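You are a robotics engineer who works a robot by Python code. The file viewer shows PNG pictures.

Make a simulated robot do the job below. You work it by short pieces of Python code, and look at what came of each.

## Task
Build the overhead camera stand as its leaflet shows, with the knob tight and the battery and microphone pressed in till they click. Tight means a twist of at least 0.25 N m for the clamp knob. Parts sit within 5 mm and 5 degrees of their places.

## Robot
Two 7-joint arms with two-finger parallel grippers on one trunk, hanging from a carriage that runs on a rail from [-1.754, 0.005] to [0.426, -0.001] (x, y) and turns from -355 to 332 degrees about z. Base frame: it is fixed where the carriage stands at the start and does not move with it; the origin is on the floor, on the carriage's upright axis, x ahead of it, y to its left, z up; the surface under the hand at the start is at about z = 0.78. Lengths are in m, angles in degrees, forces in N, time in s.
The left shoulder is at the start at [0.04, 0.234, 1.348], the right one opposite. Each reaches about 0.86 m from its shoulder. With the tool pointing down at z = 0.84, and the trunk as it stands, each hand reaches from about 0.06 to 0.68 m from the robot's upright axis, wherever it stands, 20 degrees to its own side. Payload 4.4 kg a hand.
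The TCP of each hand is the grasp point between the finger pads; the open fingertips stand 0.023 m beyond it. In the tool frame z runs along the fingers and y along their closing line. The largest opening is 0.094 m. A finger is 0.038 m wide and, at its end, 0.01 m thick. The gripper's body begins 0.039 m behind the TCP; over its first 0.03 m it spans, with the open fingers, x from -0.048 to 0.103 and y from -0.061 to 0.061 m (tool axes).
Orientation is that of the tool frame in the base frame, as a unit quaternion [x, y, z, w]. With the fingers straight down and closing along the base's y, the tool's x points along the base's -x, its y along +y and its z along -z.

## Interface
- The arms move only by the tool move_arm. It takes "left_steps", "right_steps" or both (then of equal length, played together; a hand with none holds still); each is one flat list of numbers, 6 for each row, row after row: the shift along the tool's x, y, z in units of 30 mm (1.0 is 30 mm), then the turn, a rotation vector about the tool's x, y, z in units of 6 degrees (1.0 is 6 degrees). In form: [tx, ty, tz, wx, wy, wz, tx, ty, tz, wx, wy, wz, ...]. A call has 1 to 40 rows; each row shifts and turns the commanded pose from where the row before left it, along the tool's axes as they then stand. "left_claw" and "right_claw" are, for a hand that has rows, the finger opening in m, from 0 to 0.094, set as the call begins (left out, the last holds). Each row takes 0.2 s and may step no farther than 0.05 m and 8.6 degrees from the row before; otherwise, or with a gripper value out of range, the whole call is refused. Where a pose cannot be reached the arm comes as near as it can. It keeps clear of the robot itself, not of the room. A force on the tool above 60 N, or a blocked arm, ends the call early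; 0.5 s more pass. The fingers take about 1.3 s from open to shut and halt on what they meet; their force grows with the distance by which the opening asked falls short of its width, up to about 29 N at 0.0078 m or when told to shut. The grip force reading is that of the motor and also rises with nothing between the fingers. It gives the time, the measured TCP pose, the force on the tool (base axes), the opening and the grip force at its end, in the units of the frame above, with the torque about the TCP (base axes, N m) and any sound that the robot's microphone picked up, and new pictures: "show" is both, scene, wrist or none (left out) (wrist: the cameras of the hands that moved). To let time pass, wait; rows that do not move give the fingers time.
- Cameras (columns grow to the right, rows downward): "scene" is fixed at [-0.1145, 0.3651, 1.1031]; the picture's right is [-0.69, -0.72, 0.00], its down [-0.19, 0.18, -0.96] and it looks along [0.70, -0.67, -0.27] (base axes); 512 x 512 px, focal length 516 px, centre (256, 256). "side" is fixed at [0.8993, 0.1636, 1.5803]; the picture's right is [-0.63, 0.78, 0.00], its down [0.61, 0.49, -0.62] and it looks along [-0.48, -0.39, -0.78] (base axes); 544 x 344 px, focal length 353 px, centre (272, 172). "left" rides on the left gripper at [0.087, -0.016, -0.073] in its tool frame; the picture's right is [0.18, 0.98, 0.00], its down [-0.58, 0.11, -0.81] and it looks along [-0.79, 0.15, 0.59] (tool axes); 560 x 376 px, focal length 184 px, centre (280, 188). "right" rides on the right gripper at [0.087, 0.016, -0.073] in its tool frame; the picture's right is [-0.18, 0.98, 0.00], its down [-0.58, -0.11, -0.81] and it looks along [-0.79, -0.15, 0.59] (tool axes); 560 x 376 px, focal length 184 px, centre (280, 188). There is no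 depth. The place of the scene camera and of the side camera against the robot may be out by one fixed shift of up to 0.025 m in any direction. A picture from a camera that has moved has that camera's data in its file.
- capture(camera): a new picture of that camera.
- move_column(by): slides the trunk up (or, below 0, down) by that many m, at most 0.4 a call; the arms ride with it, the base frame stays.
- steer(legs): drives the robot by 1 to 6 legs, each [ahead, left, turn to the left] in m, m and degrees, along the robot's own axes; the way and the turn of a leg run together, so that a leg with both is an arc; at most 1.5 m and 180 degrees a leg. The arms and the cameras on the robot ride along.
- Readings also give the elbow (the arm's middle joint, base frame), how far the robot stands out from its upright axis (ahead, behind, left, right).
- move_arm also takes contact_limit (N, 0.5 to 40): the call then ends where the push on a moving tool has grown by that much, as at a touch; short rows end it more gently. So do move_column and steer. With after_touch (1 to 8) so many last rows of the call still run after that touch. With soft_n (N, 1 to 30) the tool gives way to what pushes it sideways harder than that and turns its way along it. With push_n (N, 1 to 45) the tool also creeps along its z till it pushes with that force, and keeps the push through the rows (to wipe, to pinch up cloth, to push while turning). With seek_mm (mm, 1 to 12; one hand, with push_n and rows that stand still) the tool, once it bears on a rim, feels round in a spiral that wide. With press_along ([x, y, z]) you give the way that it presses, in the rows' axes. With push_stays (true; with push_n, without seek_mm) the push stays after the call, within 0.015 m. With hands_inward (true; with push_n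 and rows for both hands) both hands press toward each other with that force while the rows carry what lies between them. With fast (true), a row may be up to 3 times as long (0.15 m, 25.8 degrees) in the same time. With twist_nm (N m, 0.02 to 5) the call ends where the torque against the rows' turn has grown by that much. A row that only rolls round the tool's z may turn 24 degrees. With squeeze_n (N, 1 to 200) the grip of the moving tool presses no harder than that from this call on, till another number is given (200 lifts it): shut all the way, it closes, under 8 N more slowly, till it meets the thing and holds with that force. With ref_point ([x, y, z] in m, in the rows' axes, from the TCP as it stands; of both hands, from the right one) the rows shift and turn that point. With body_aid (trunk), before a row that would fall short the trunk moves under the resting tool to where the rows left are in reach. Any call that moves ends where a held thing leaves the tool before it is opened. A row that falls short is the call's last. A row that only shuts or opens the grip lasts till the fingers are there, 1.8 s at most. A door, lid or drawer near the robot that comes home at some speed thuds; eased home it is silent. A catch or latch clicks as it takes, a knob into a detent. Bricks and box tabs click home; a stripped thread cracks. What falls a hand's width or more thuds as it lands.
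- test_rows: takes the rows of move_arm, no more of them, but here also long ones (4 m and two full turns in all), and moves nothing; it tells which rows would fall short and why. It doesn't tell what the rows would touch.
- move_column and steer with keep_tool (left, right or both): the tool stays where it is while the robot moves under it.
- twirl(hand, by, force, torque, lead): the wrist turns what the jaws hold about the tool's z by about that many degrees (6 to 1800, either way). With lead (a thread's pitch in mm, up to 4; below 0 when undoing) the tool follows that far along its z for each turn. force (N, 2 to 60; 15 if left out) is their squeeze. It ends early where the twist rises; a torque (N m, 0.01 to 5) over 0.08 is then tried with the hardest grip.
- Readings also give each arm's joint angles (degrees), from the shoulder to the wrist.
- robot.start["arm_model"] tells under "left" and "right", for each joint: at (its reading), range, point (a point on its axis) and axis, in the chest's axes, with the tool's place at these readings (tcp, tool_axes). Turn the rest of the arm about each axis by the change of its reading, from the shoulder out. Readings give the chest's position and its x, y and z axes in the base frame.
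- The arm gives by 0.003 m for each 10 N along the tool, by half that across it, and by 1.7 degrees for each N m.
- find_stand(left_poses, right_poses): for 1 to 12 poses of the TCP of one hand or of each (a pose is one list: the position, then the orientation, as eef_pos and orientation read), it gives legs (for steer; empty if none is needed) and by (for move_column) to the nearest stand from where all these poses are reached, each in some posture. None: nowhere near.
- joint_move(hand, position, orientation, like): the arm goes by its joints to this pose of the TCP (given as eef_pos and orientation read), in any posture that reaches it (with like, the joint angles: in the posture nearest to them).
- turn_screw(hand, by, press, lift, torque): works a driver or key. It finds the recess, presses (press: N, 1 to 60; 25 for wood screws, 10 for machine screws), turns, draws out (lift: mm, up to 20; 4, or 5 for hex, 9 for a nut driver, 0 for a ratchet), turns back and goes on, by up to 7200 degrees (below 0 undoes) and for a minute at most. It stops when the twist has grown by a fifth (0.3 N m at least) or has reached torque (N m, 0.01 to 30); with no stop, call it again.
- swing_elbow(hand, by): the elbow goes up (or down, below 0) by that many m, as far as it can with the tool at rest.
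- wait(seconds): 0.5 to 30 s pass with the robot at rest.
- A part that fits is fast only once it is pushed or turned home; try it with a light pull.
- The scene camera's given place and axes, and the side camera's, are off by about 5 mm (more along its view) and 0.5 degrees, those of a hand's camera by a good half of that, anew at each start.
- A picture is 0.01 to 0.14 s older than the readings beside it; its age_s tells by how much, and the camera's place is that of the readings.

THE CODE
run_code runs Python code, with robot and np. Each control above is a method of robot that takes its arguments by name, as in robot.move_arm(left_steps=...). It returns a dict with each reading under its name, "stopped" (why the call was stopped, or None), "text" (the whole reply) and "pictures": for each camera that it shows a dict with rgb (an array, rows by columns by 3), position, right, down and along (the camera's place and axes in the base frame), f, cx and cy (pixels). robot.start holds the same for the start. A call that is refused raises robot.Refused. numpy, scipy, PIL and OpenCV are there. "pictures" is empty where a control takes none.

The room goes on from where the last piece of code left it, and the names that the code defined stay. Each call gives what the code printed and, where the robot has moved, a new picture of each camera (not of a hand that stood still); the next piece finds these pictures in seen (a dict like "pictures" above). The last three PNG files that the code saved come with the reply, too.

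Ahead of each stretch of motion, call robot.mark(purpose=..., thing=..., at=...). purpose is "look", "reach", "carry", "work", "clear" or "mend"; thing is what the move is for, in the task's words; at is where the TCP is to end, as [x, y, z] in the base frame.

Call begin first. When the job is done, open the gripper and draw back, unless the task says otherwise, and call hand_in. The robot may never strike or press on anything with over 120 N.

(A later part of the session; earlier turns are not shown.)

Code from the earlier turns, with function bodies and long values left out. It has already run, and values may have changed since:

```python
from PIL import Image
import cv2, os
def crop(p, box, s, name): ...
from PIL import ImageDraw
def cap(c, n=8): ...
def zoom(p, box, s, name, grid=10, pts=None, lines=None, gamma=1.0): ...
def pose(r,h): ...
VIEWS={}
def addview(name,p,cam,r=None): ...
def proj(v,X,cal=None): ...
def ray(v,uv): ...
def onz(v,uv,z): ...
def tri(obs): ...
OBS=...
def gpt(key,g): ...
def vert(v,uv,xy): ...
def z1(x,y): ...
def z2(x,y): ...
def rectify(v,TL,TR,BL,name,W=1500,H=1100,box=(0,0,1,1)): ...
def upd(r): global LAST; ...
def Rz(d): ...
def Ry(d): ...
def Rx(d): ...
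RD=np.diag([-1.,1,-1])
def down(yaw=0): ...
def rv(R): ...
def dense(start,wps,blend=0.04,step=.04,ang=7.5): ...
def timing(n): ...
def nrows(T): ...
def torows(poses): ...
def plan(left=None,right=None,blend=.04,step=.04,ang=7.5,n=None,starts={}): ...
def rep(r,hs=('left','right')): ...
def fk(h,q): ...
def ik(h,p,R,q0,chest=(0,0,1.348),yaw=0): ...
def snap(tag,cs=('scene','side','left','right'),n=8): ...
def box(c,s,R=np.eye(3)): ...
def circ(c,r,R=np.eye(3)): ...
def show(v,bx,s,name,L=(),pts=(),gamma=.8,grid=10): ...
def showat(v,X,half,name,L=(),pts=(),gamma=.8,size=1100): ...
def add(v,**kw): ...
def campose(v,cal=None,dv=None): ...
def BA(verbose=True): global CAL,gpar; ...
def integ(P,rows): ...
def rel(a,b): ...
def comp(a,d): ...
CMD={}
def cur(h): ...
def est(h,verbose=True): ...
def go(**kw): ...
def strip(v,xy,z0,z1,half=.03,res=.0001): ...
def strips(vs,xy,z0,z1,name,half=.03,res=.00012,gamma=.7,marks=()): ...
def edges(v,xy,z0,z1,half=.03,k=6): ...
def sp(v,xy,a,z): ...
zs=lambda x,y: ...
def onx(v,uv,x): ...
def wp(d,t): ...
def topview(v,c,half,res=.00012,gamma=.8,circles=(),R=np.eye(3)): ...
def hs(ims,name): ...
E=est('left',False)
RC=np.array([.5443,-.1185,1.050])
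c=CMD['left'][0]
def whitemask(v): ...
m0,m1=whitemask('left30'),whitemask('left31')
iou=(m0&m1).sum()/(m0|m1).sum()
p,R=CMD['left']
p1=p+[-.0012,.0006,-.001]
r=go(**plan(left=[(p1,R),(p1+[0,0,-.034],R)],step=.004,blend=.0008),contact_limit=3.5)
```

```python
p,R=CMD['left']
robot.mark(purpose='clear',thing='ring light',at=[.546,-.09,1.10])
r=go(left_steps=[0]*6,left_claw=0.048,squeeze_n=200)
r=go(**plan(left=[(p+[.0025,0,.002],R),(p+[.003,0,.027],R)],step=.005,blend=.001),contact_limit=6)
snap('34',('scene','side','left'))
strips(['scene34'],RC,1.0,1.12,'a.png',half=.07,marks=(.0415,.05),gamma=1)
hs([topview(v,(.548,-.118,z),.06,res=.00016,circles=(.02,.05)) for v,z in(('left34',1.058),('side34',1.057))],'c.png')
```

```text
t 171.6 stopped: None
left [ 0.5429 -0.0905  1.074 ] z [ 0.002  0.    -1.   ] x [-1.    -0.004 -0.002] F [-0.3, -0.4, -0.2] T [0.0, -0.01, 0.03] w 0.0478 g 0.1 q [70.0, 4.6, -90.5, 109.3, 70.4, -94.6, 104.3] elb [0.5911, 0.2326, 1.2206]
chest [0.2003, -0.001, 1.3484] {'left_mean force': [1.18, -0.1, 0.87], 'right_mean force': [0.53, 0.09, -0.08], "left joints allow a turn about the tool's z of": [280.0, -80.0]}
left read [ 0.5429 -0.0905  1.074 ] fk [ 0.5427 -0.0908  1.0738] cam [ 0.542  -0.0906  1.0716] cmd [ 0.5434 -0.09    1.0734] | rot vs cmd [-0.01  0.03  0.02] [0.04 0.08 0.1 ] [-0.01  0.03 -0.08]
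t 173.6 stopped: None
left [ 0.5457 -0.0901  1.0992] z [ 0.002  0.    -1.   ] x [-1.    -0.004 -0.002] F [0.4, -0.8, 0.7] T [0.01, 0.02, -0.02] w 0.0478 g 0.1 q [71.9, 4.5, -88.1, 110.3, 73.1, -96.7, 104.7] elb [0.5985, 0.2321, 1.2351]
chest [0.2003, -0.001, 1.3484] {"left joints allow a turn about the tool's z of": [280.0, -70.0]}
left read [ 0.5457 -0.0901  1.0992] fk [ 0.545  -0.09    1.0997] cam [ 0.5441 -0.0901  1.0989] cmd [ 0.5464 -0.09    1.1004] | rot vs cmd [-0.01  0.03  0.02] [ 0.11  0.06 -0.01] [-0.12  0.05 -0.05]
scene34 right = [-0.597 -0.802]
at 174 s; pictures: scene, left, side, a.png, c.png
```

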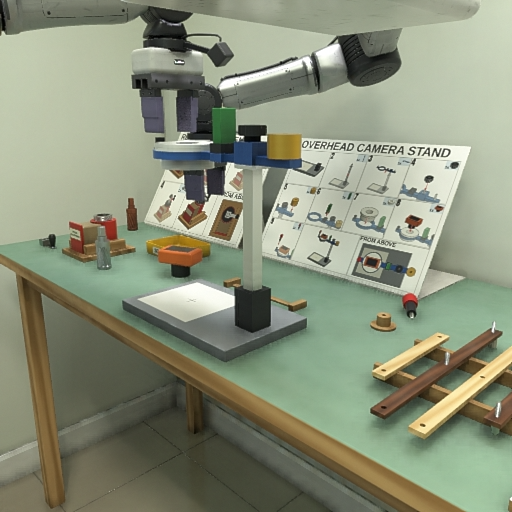

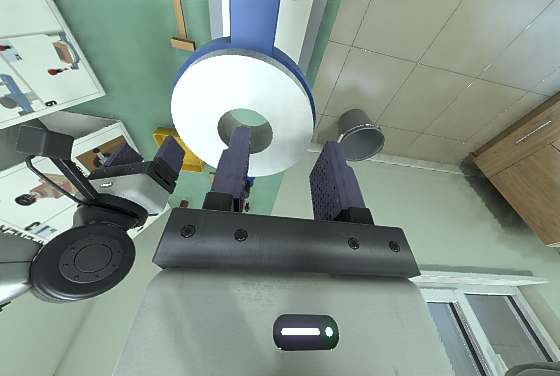

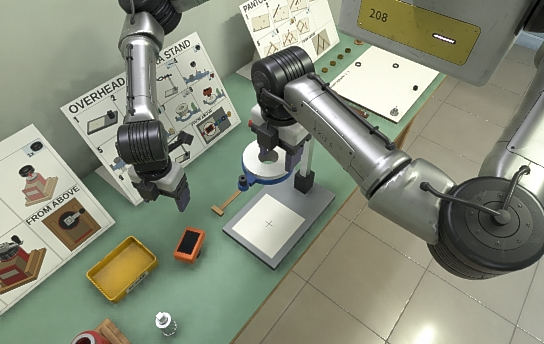

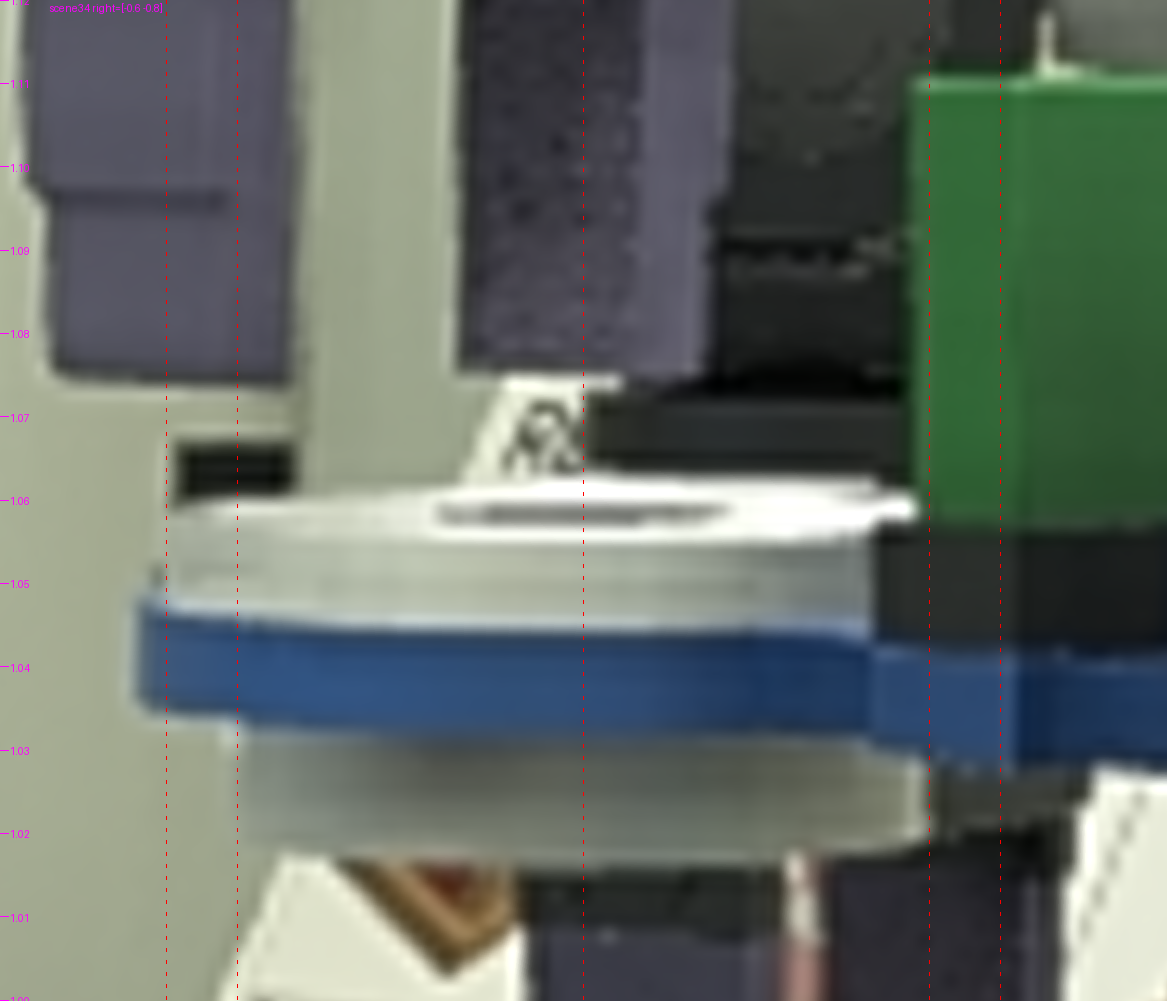

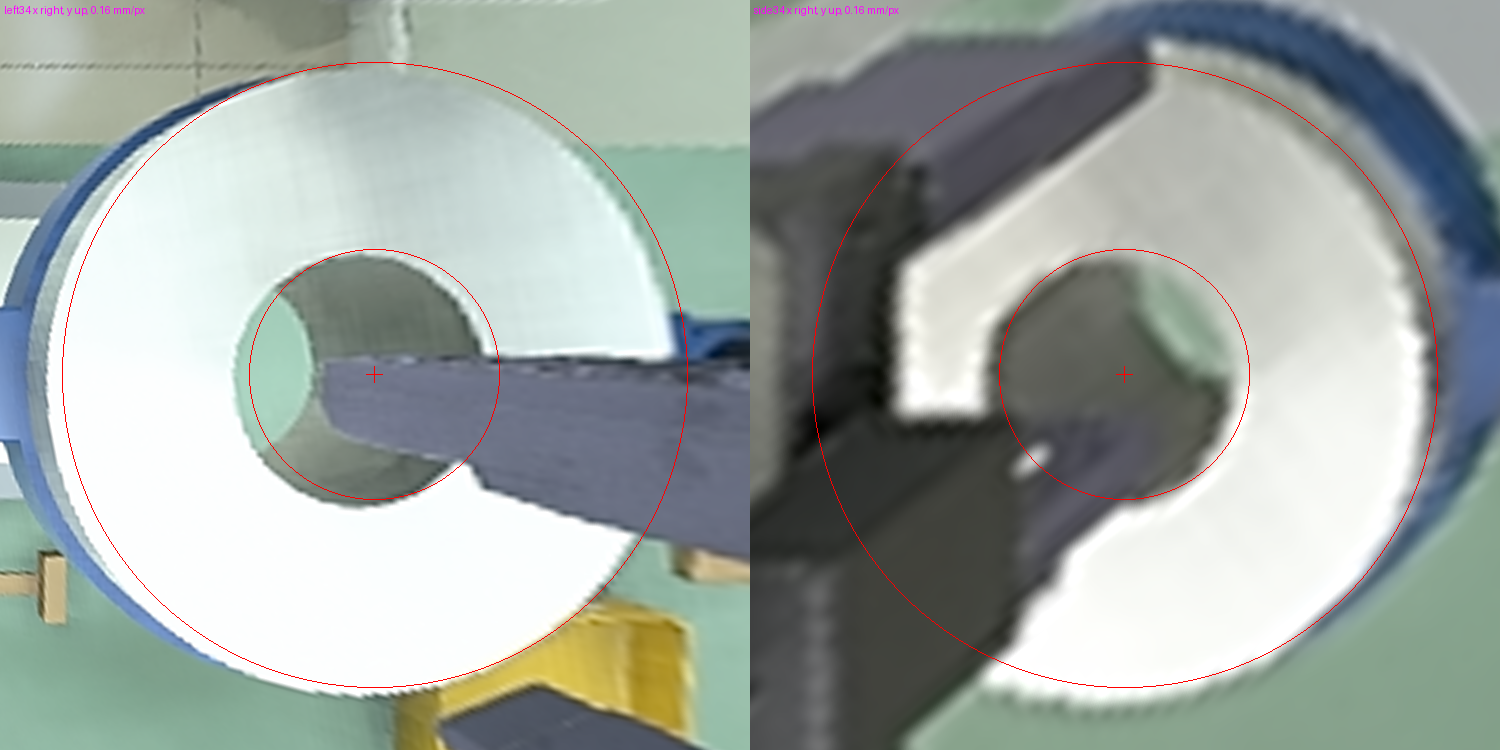

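```python
add('right27',scA=(180+631/5,438/5),scB=(180+802/5,402/5),scD=(180+654/5,657/5))
Q=np.array([tri(OBS['sc'+c])[0] for c in 'ABCD']); print(Q)
Q2=np.array([onz('right27',OBS['sc'+c]['right27'],Q[:,2].mean()) for c in 'ABD']); print(Q2)
oc=(Q2[1]+Q2[2])/2; yc=float(np.degrees(np.arctan2(*(Q2[2]-Q2[0])[[1,0]]))); print(oc,yc)
p,R=CMD['left']
k=plan(left=[((.55,-.07,1.115),RD),((.58,.07,1.10),RD),((.59,.10,1.0),RD)],right=[((oc[0],oc[1]-.01,.90),down(yc)),((oc[0],oc[1],.872),down(yc))],blend=.03)
t=robot.test_rows(**k)['text']; print(t)
if 'every row is in reach' in t:
    robot.mark(purpose='reach',thing='camera',at=[oc[0],oc[1],.834])
    r=go(**k)
    snap('35',('scene','side','right'))
    hs([topview('right35',oc,.06,R=Rz(yc))],'a.png')
    strips(['scene0'],oc,.77,.85,'b.png',half=.05,marks=(.019,),gamma=.7)
```

```text
[[ 0.6992 -0.2467  0.8356]
 [ 0.6859 -0.2145  0.8355]
 [ 0.7377 -0.1935  0.8353]
 [ 0.7511 -0.2239  0.8352]]
[[ 0.6994 -0.2462  0.8354]
 [ 0.6861 -0.2143  0.8354]
 [ 0.7507 -0.2239  0.8354]]
[ 0.7184 -0.2191  0.8354] 23.519459036928463
every row is in reach
t 175.8 stopped: None
left [0.5903 0.101  1.0006] z [ 0.     0.002 -1.   ] x [-1.     0.006  0.   ] F [-0.2, 0.3, 0.6] T [0.02, 0.01, 0.01] w 0.0478 g 0.0 q [63.5, 34.5, -92.1, 117.5, 62.7, -85.3, 84.3] elb [0.5304, 0.4205, 1.2046]
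right [ 0.7177 -0.219   0.8719] z [ 0.004 -0.001 -1.   ] x [-0.918 -0.398 -0.004] F [-0.3, 0.3, 0.0] T [0.02, -0.02, -0.01] w 0.0724 g 0.1 q [54.0, 35.9, -85.9, 81.7, 62.5, -69.3, 26.4] elb [0.5026, -0.4285, 1.1613]
chest [0.2004, -0.001, 1.3486] {"left joints allow a turn about the tool's z of": [270.0, -110.0], "right joints allow a turn about the tool's z of": [200.0, -200.0]}
left read [0.5903 0.101  1.0006] fk [0.5894 0.1004 0.9994] cam [0.5896 0.1018 0.9985] cmd [0.59 0.1  1.  ] | rot vs cmd [ 0.11 -0.   -0.34] [ 0.06  0.05 -0.26] [-0.08  0.06 -0.33]
right read [ 0.7177 -0.219   0.8719] fk [ 0.7165 -0.2192  0.8723] cam [ 0.7181 -0.2173  0.8728] cmd [ 0.7184 -0.2191  0.872 ] | rot vs cmd [-0.07 -0.25 -0.09] [-0.02 -0.19 -0.07] [-0.13 -0.22 -0.15]
scene0 right = [-0.578 -0.816]
at 176 s; pictures: scene, right, left, side, a.png, b.png
```

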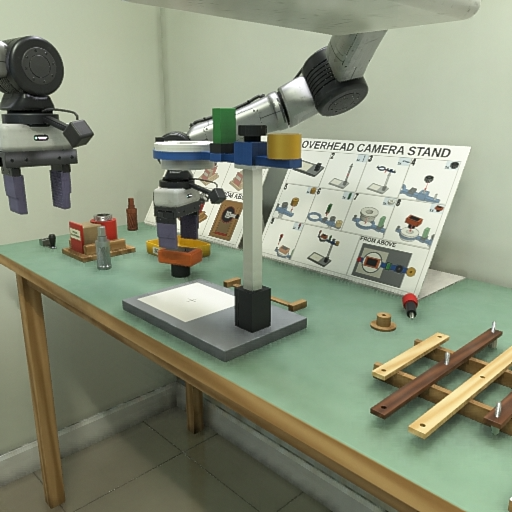

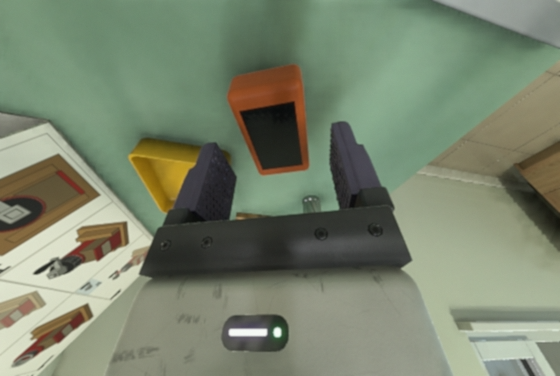

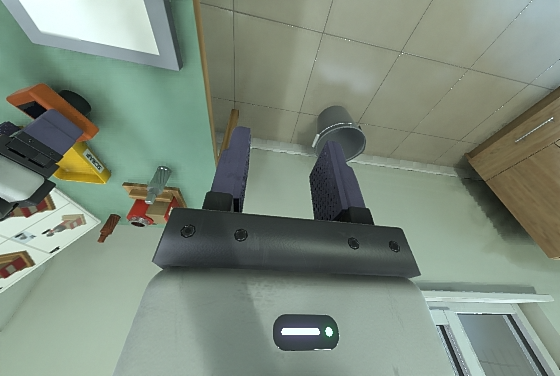

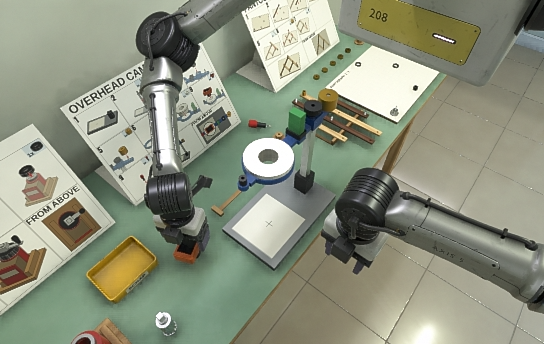

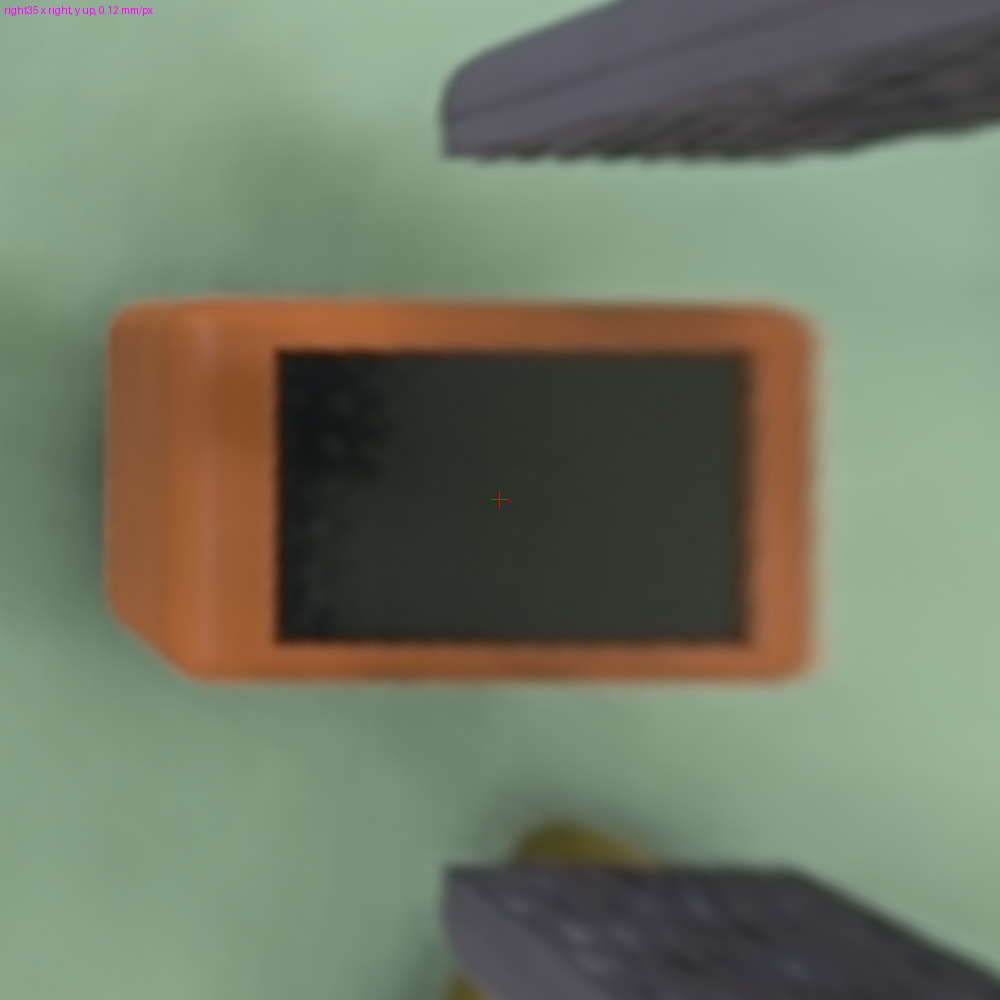

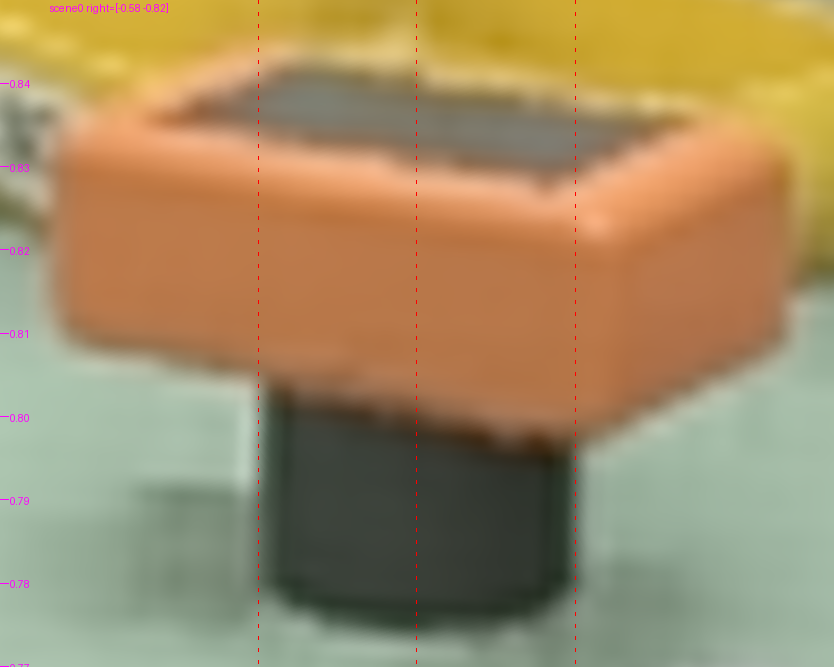

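```python
p,R=CMD['right']
r=go(**plan(right=[((p[0]+.0012,p[1]-.0004,.834),R)],step=.02))
r=go(right_steps=[0]*6,right_claw=0.0)
Eo=est('right',False); snap('36',('right',))
LC=np.array([.546,-.1187,1.0585]); c=CMD['right'][0]
if .04<r['right_grip_width']<.052:
    k=plan(right=[((c[0],c[1],.87),R),((.715,-.265,.97),down(20)),((.69,-.25,1.15),down(14)),((LC[0],LC[1],1.152),RD),((LC[0],LC[1],1.119),RD)],blend=.03)
    t=robot.test_rows(**k)['text']; print(t)
    if 'every row is in reach' in t:
        robot.mark(purpose='carry',thing='camera',at=[LC[0],LC[1],1.087])
        r=go(**k)
        snap('37',('scene','side','right'))
        strips(['scene37','side37'],LC,1.02,1.13,'a.png',half=.05,marks=(.019,),gamma=1,res=.00014)
        hs([topview('right37',LC,.06,circles=(.02,.05),res=.00016),topview('right37',LC+[0,0,est('right',False)[0][2]-Eo[0][2]+.8354-LC[2]],.06,res=.00016)],'b.png')
```

```text
t 176.6 stopped: None
right [ 0.7198 -0.2196  0.8344] z [ 0.002 -0.002 -1.   ] x [-0.917 -0.399 -0.002] F [0.2, 0.6, 0.4] T [0.01, -0.04, 0.01] w 0.0724 g 0.1 q [51.3, 32.9, -86.0, 74.6, 61.7, -65.5, 23.3] elb [0.4998, -0.414, 1.1424]
chest [0.2003, -0.001, 1.3486] {"right joints allow a turn about the tool's z of": [200.0, -200.0]}
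right read [ 0.7198 -0.2196  0.8344] fk [ 0.7188 -0.2202  0.8339] cam [ 0.7205 -0.2197  0.8353] cmd [ 0.7196 -0.2195  0.834 ] | rot vs cmd [-0.09 -0.14  0.02] [ 0.01 -0.1  -0.02] [-0.11 -0.21 -0.1 ]
t 178.1 stopped: None
right [ 0.7199 -0.2193  0.8343] z [ 0.002  0.    -1.   ] x [-0.917 -0.399 -0.002] F [-0.1, 0.1, 0.8] T [-0.02, -0.01, -0.06] w 0.0478 g 29.0 q [51.3, 32.9, -86.0, 74.5, 61.8, -65.5, 23.2] elb [0.5006, -0.4107, 1.1429]
chest [0.2003, -0.001, 1.3485] {'left_mean force': [0.03, 0.12, -0.16], 'right_mean force': [-0.1, 0.0, -0.07], "right joints allow a turn about the tool's z of": [200.0, -200.0]}
right read [ 0.7199 -0.2193  0.8343] fk [ 0.7188 -0.2207  0.8335] cam [ 0.7207 -0.2194  0.8352] cmd [ 0.7196 -0.2195  0.834 ] | rot vs cmd [ 0.02 -0.11  0.02] [ 0.01 -0.02 -0.04] [-0.08 -0.11 -0.09]
every row is in reach
t 181.7 stopped: None
right [ 0.5438 -0.1178  1.1169] z [-0.     0.006 -1.   ] x [-1.    -0.004 -0.   ] F [0.3, 0.5, -1.5] T [0.02, -0.03, 0.01] w 0.0478 g 28.9 q [68.8, 38.3, -80.7, 134.1, 75.2, -98.2, 93.3] elb [0.5329, -0.441, 1.2428]
chest [0.2003, -0.0009, 1.3479] {"right joints allow a turn about the tool's z of": [80.0, -270.0]}
right read [ 0.5438 -0.1178  1.1169] fk [ 0.5445 -0.1185  1.1181] cam [ 0.5455 -0.1169  1.1186] cmd [ 0.546  -0.1187  1.119 ] | rot vs cmd [ 0.34 -0.    0.23] [0.24 0.03 0.05] [0.2  0.03 0.12]
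scene37 right = [-0.596 -0.803]
side37 right = [-0.634  0.773]
at 182 s; pictures: scene, right, side, a.png, b.png
```

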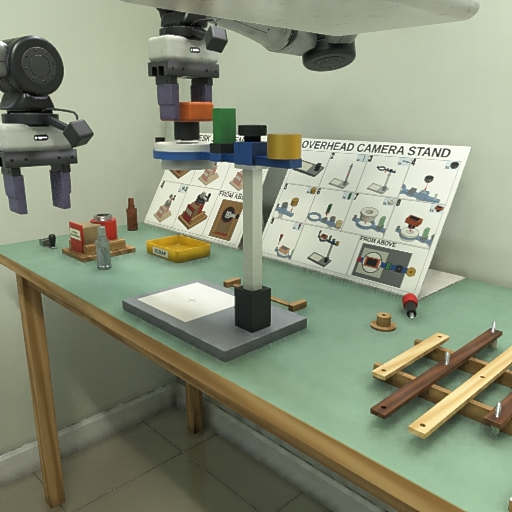

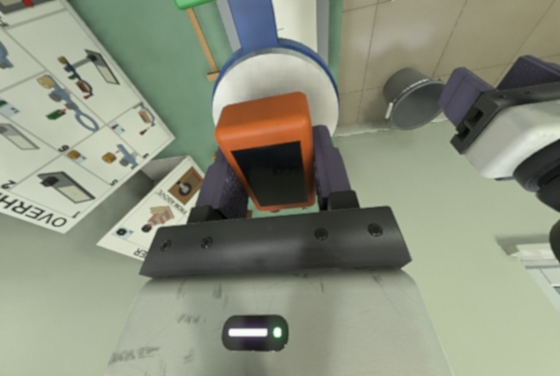

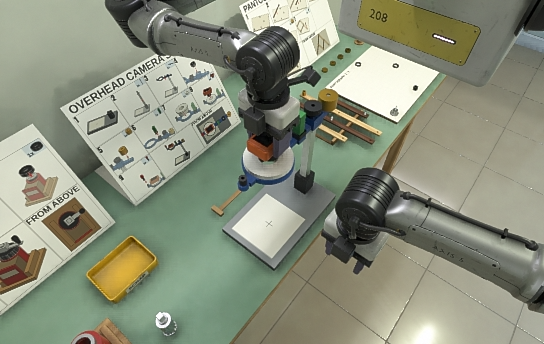

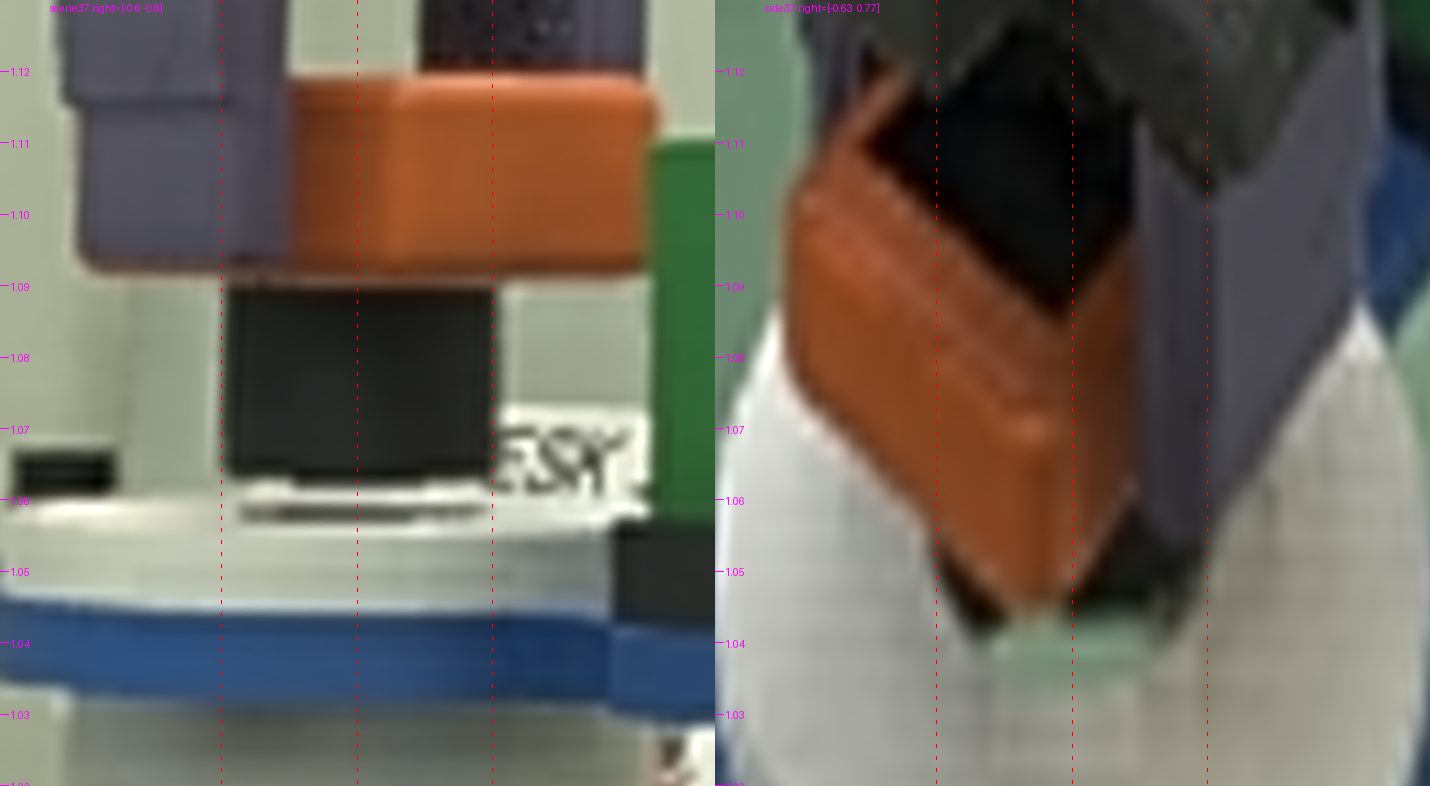

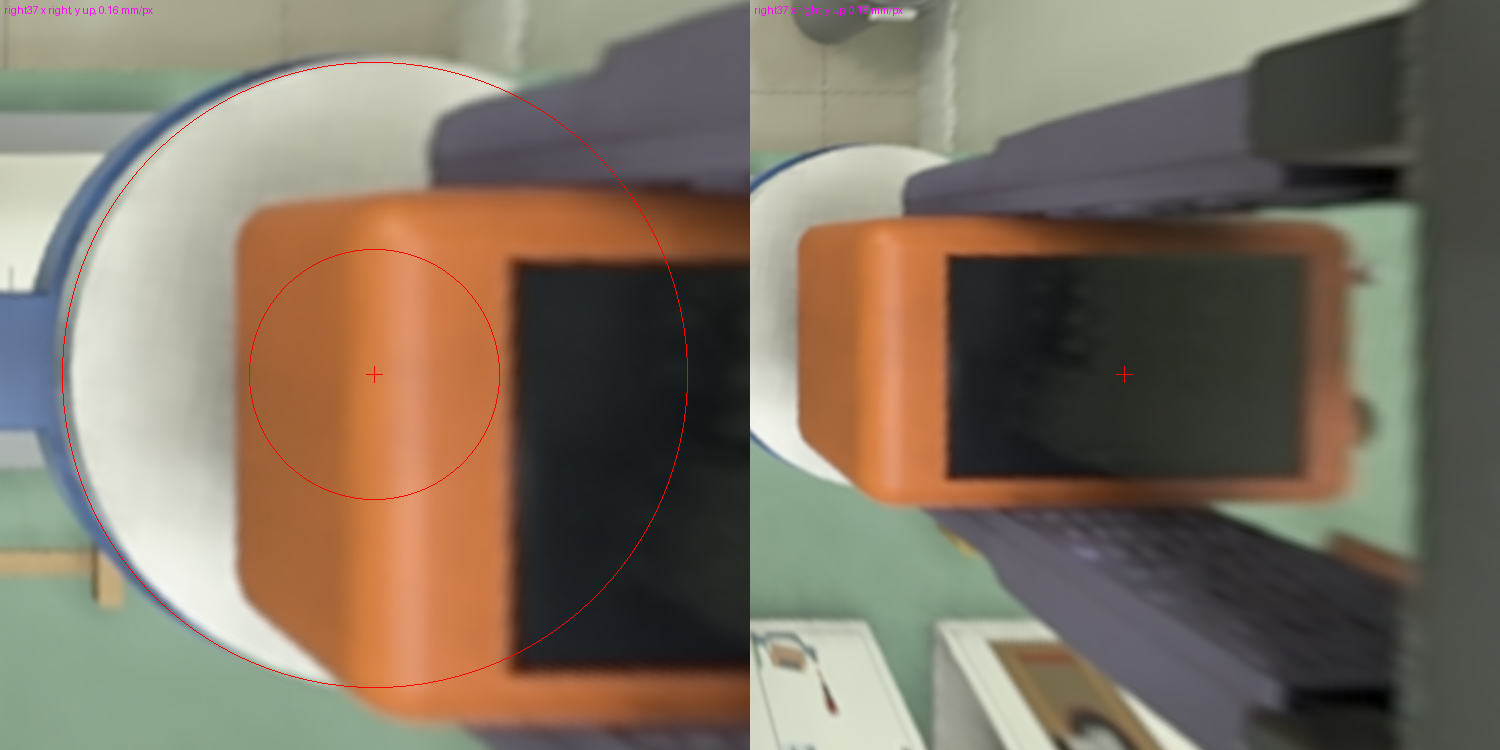

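```python
p,R=CMD['right']; p1=p+[.0009,-.0002,-.001]
r=go(**plan(right=[(p1,R),(p1+[0,0,-.036],R)],step=.004,blend=.0008),contact_limit=3.5)
snap('38',('scene','side','right'))
strips(['scene38','side38'],LC,1.02,1.13,'a.png',half=.05,marks=(.019,),gamma=1,res=.00014)
```

```text
t 184.6 stopped: stopped in row 12 (right hand): the force on the tool changed by as much as was asked; the commanded pose now lies on the row's line, as far along as the tool got
right [ 0.5464 -0.119   1.085 ] z [-0.     0.004 -1.   ] x [-1.    -0.004 -0.   ] F [0.7, -0.6, -1.5] T [-0.01, 0.0, -0.01] w 0.0478 g 28.7 q [65.5, 38.8, -83.1, 132.4, 70.1, -96.0, 91.2] elb [0.5238, -0.4438, 1.2219]
chest [0.2003, -0.001, 1.3479] {"right joints allow a turn about the tool's z of": [90.0, -270.0], 'stopped in row 12 (right hand)': "the force on the tool changed by as much as was asked; the commanded pose now lies on the row's line, as far along as the tool got"}
right read [ 0.5464 -0.119   1.085 ] fk [ 0.5461 -0.1202  1.0856] cam [ 0.5482 -0.1195  1.0855] cmd [ 0.5469 -0.1189  1.082 ] | rot vs cmd [ 0.23 -0.    0.23] [0.21 0.04 0.15] [ 0.16 -0.07  0.11]
scene38 right = [-0.596 -0.803]
side38 right = [-0.634  0.773]
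at 185 s; pictures: scene, right, side, a.png
```

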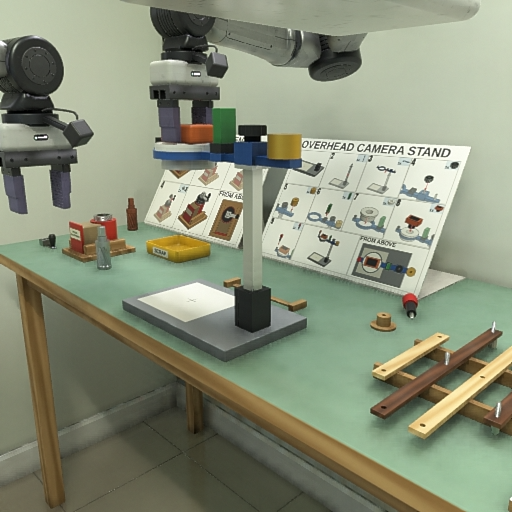

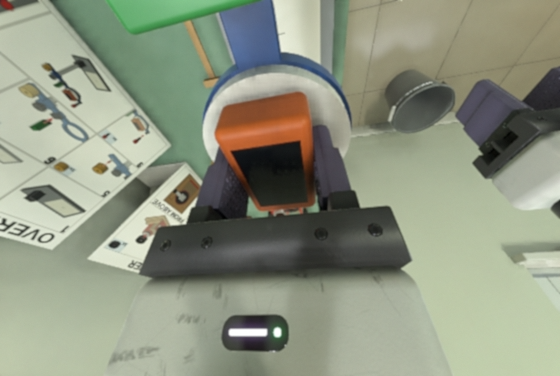

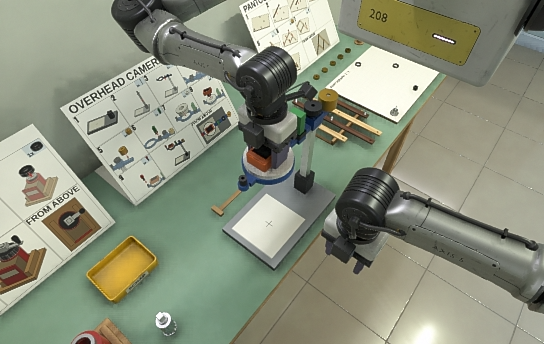

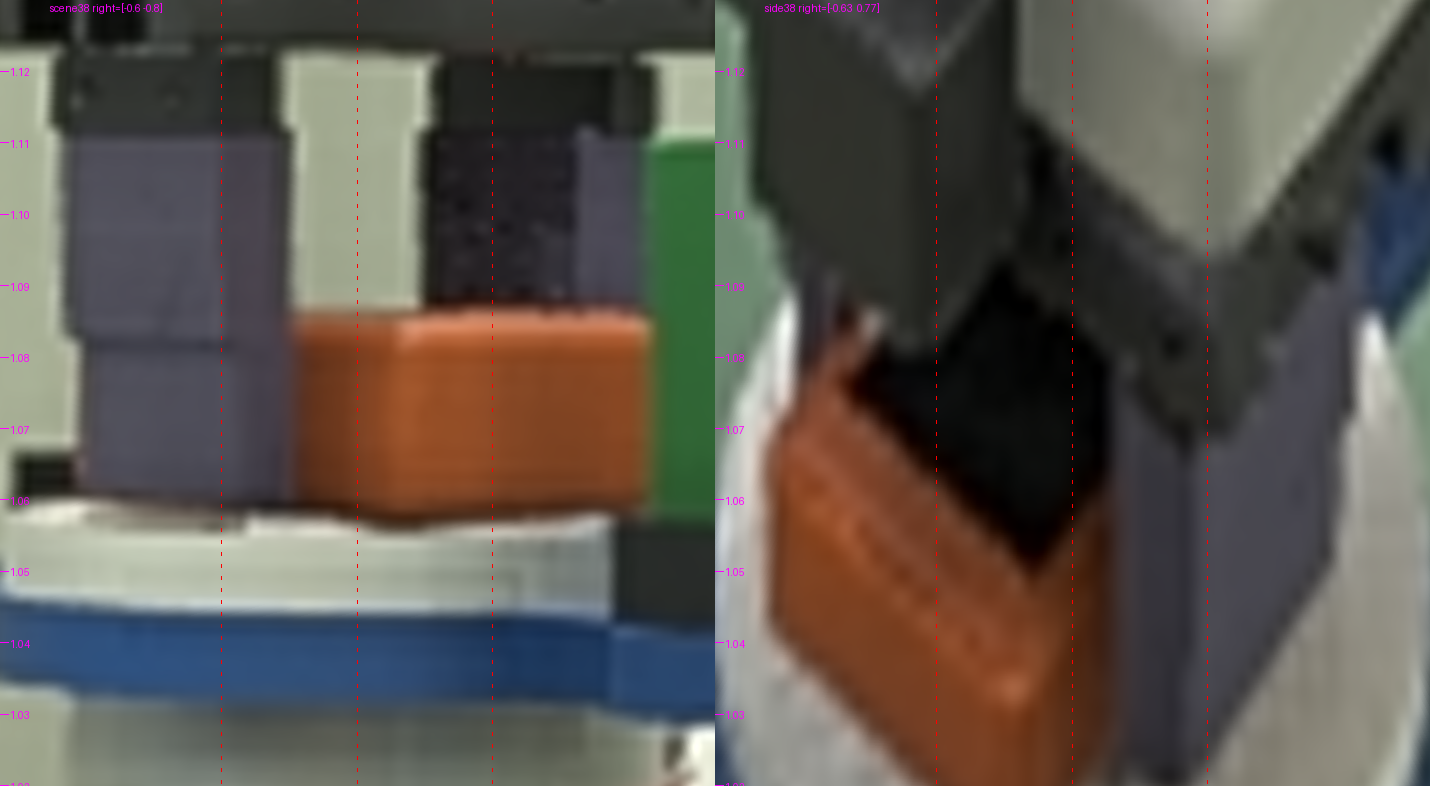

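```python
def frame(u):
    u=u/np.linalg.norm(u); a=np.cross([0.3,0.1,1],u); a/=np.linalg.norm(a); return np.stack([a,np.cross(u,a),u],1)
def micL(top,u,dims=((0,.028,.012),(.028,.056,.007),(.056,.071,.0028)),v=None):
    F=frame(u); L=[]
    for a,b,r_ in dims:
        L+=circ(top+a*F[:,2],r_,F)+circ(top+b*F[:,2],r_,F)
        if v:
            n=np.cross(F[:,2],top-campose(VIEWS[v])[0]); n/=np.linalg.norm(n)
            L+=[np.array([top+a*F[:,2]+s*r_*n,top+b*F[:,2]+s*r_*n]) for s in(-1,1)]
    return L
def multi(vs,X,name,Lf,size=.055,px=480,cols=3,gamma=.7):
    ims=[]
    for v in vs:
        c,Rc=campose(VIEWS[v]); half=int(size*VIEWS[v]['f']/((X-c)@Rc[:,2])); u=proj(v,X).round().astype(int)
        show(v,(int(u[0]-half),int(u[1]-half),int(u[0]+half),int(u[1]+half)),px/(2*half),'_t.bmp',Lf(v),gamma=gamma); im=Image.open('_t.bmp').resize((px,px)); ImageDraw.Draw(im).text((30,px-14),v+' o=%d,%d s=%.2f'%(u[0]-half,u[1]-half,px/2/half),fill=(255,0,255)); ims.append(np.array(im))
    while len(ims)%cols: ims.append(0*ims[0])
    Image.fromarray(np.vstack([np.hstack(ims[i:i+cols]) for i in range(0,len(ims),cols)])).save(name)
mt=tri(dict(scene0=z1(355,340),side0=z2(190,620)))[0]; mb=tri(dict(scene0=z1(397,680),side0=z2(680,690)))[0]; print(mt,mb)
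mu=(mb-mt)/np.linalg.norm(mb-mt); print(mu,np.linalg.norm(mb-mt))
multi(['scene38','side35','right12','right16','left14','right18'],(mt+mb)/2,'a.png',lambda v:micL(mt,mu,v=v))
multi(['scene38','side0','right12','right16','left14','right19'],(mt+mb)/2,'b.png',lambda v:[])
```

```text
[ 0.2994 -0.4019  0.7925] [ 0.2601 -0.3418  0.7861]
[-0.5447  0.8338 -0.0899] 0.07202680297372607
at 185 s; pictures: a.png, b.png
```

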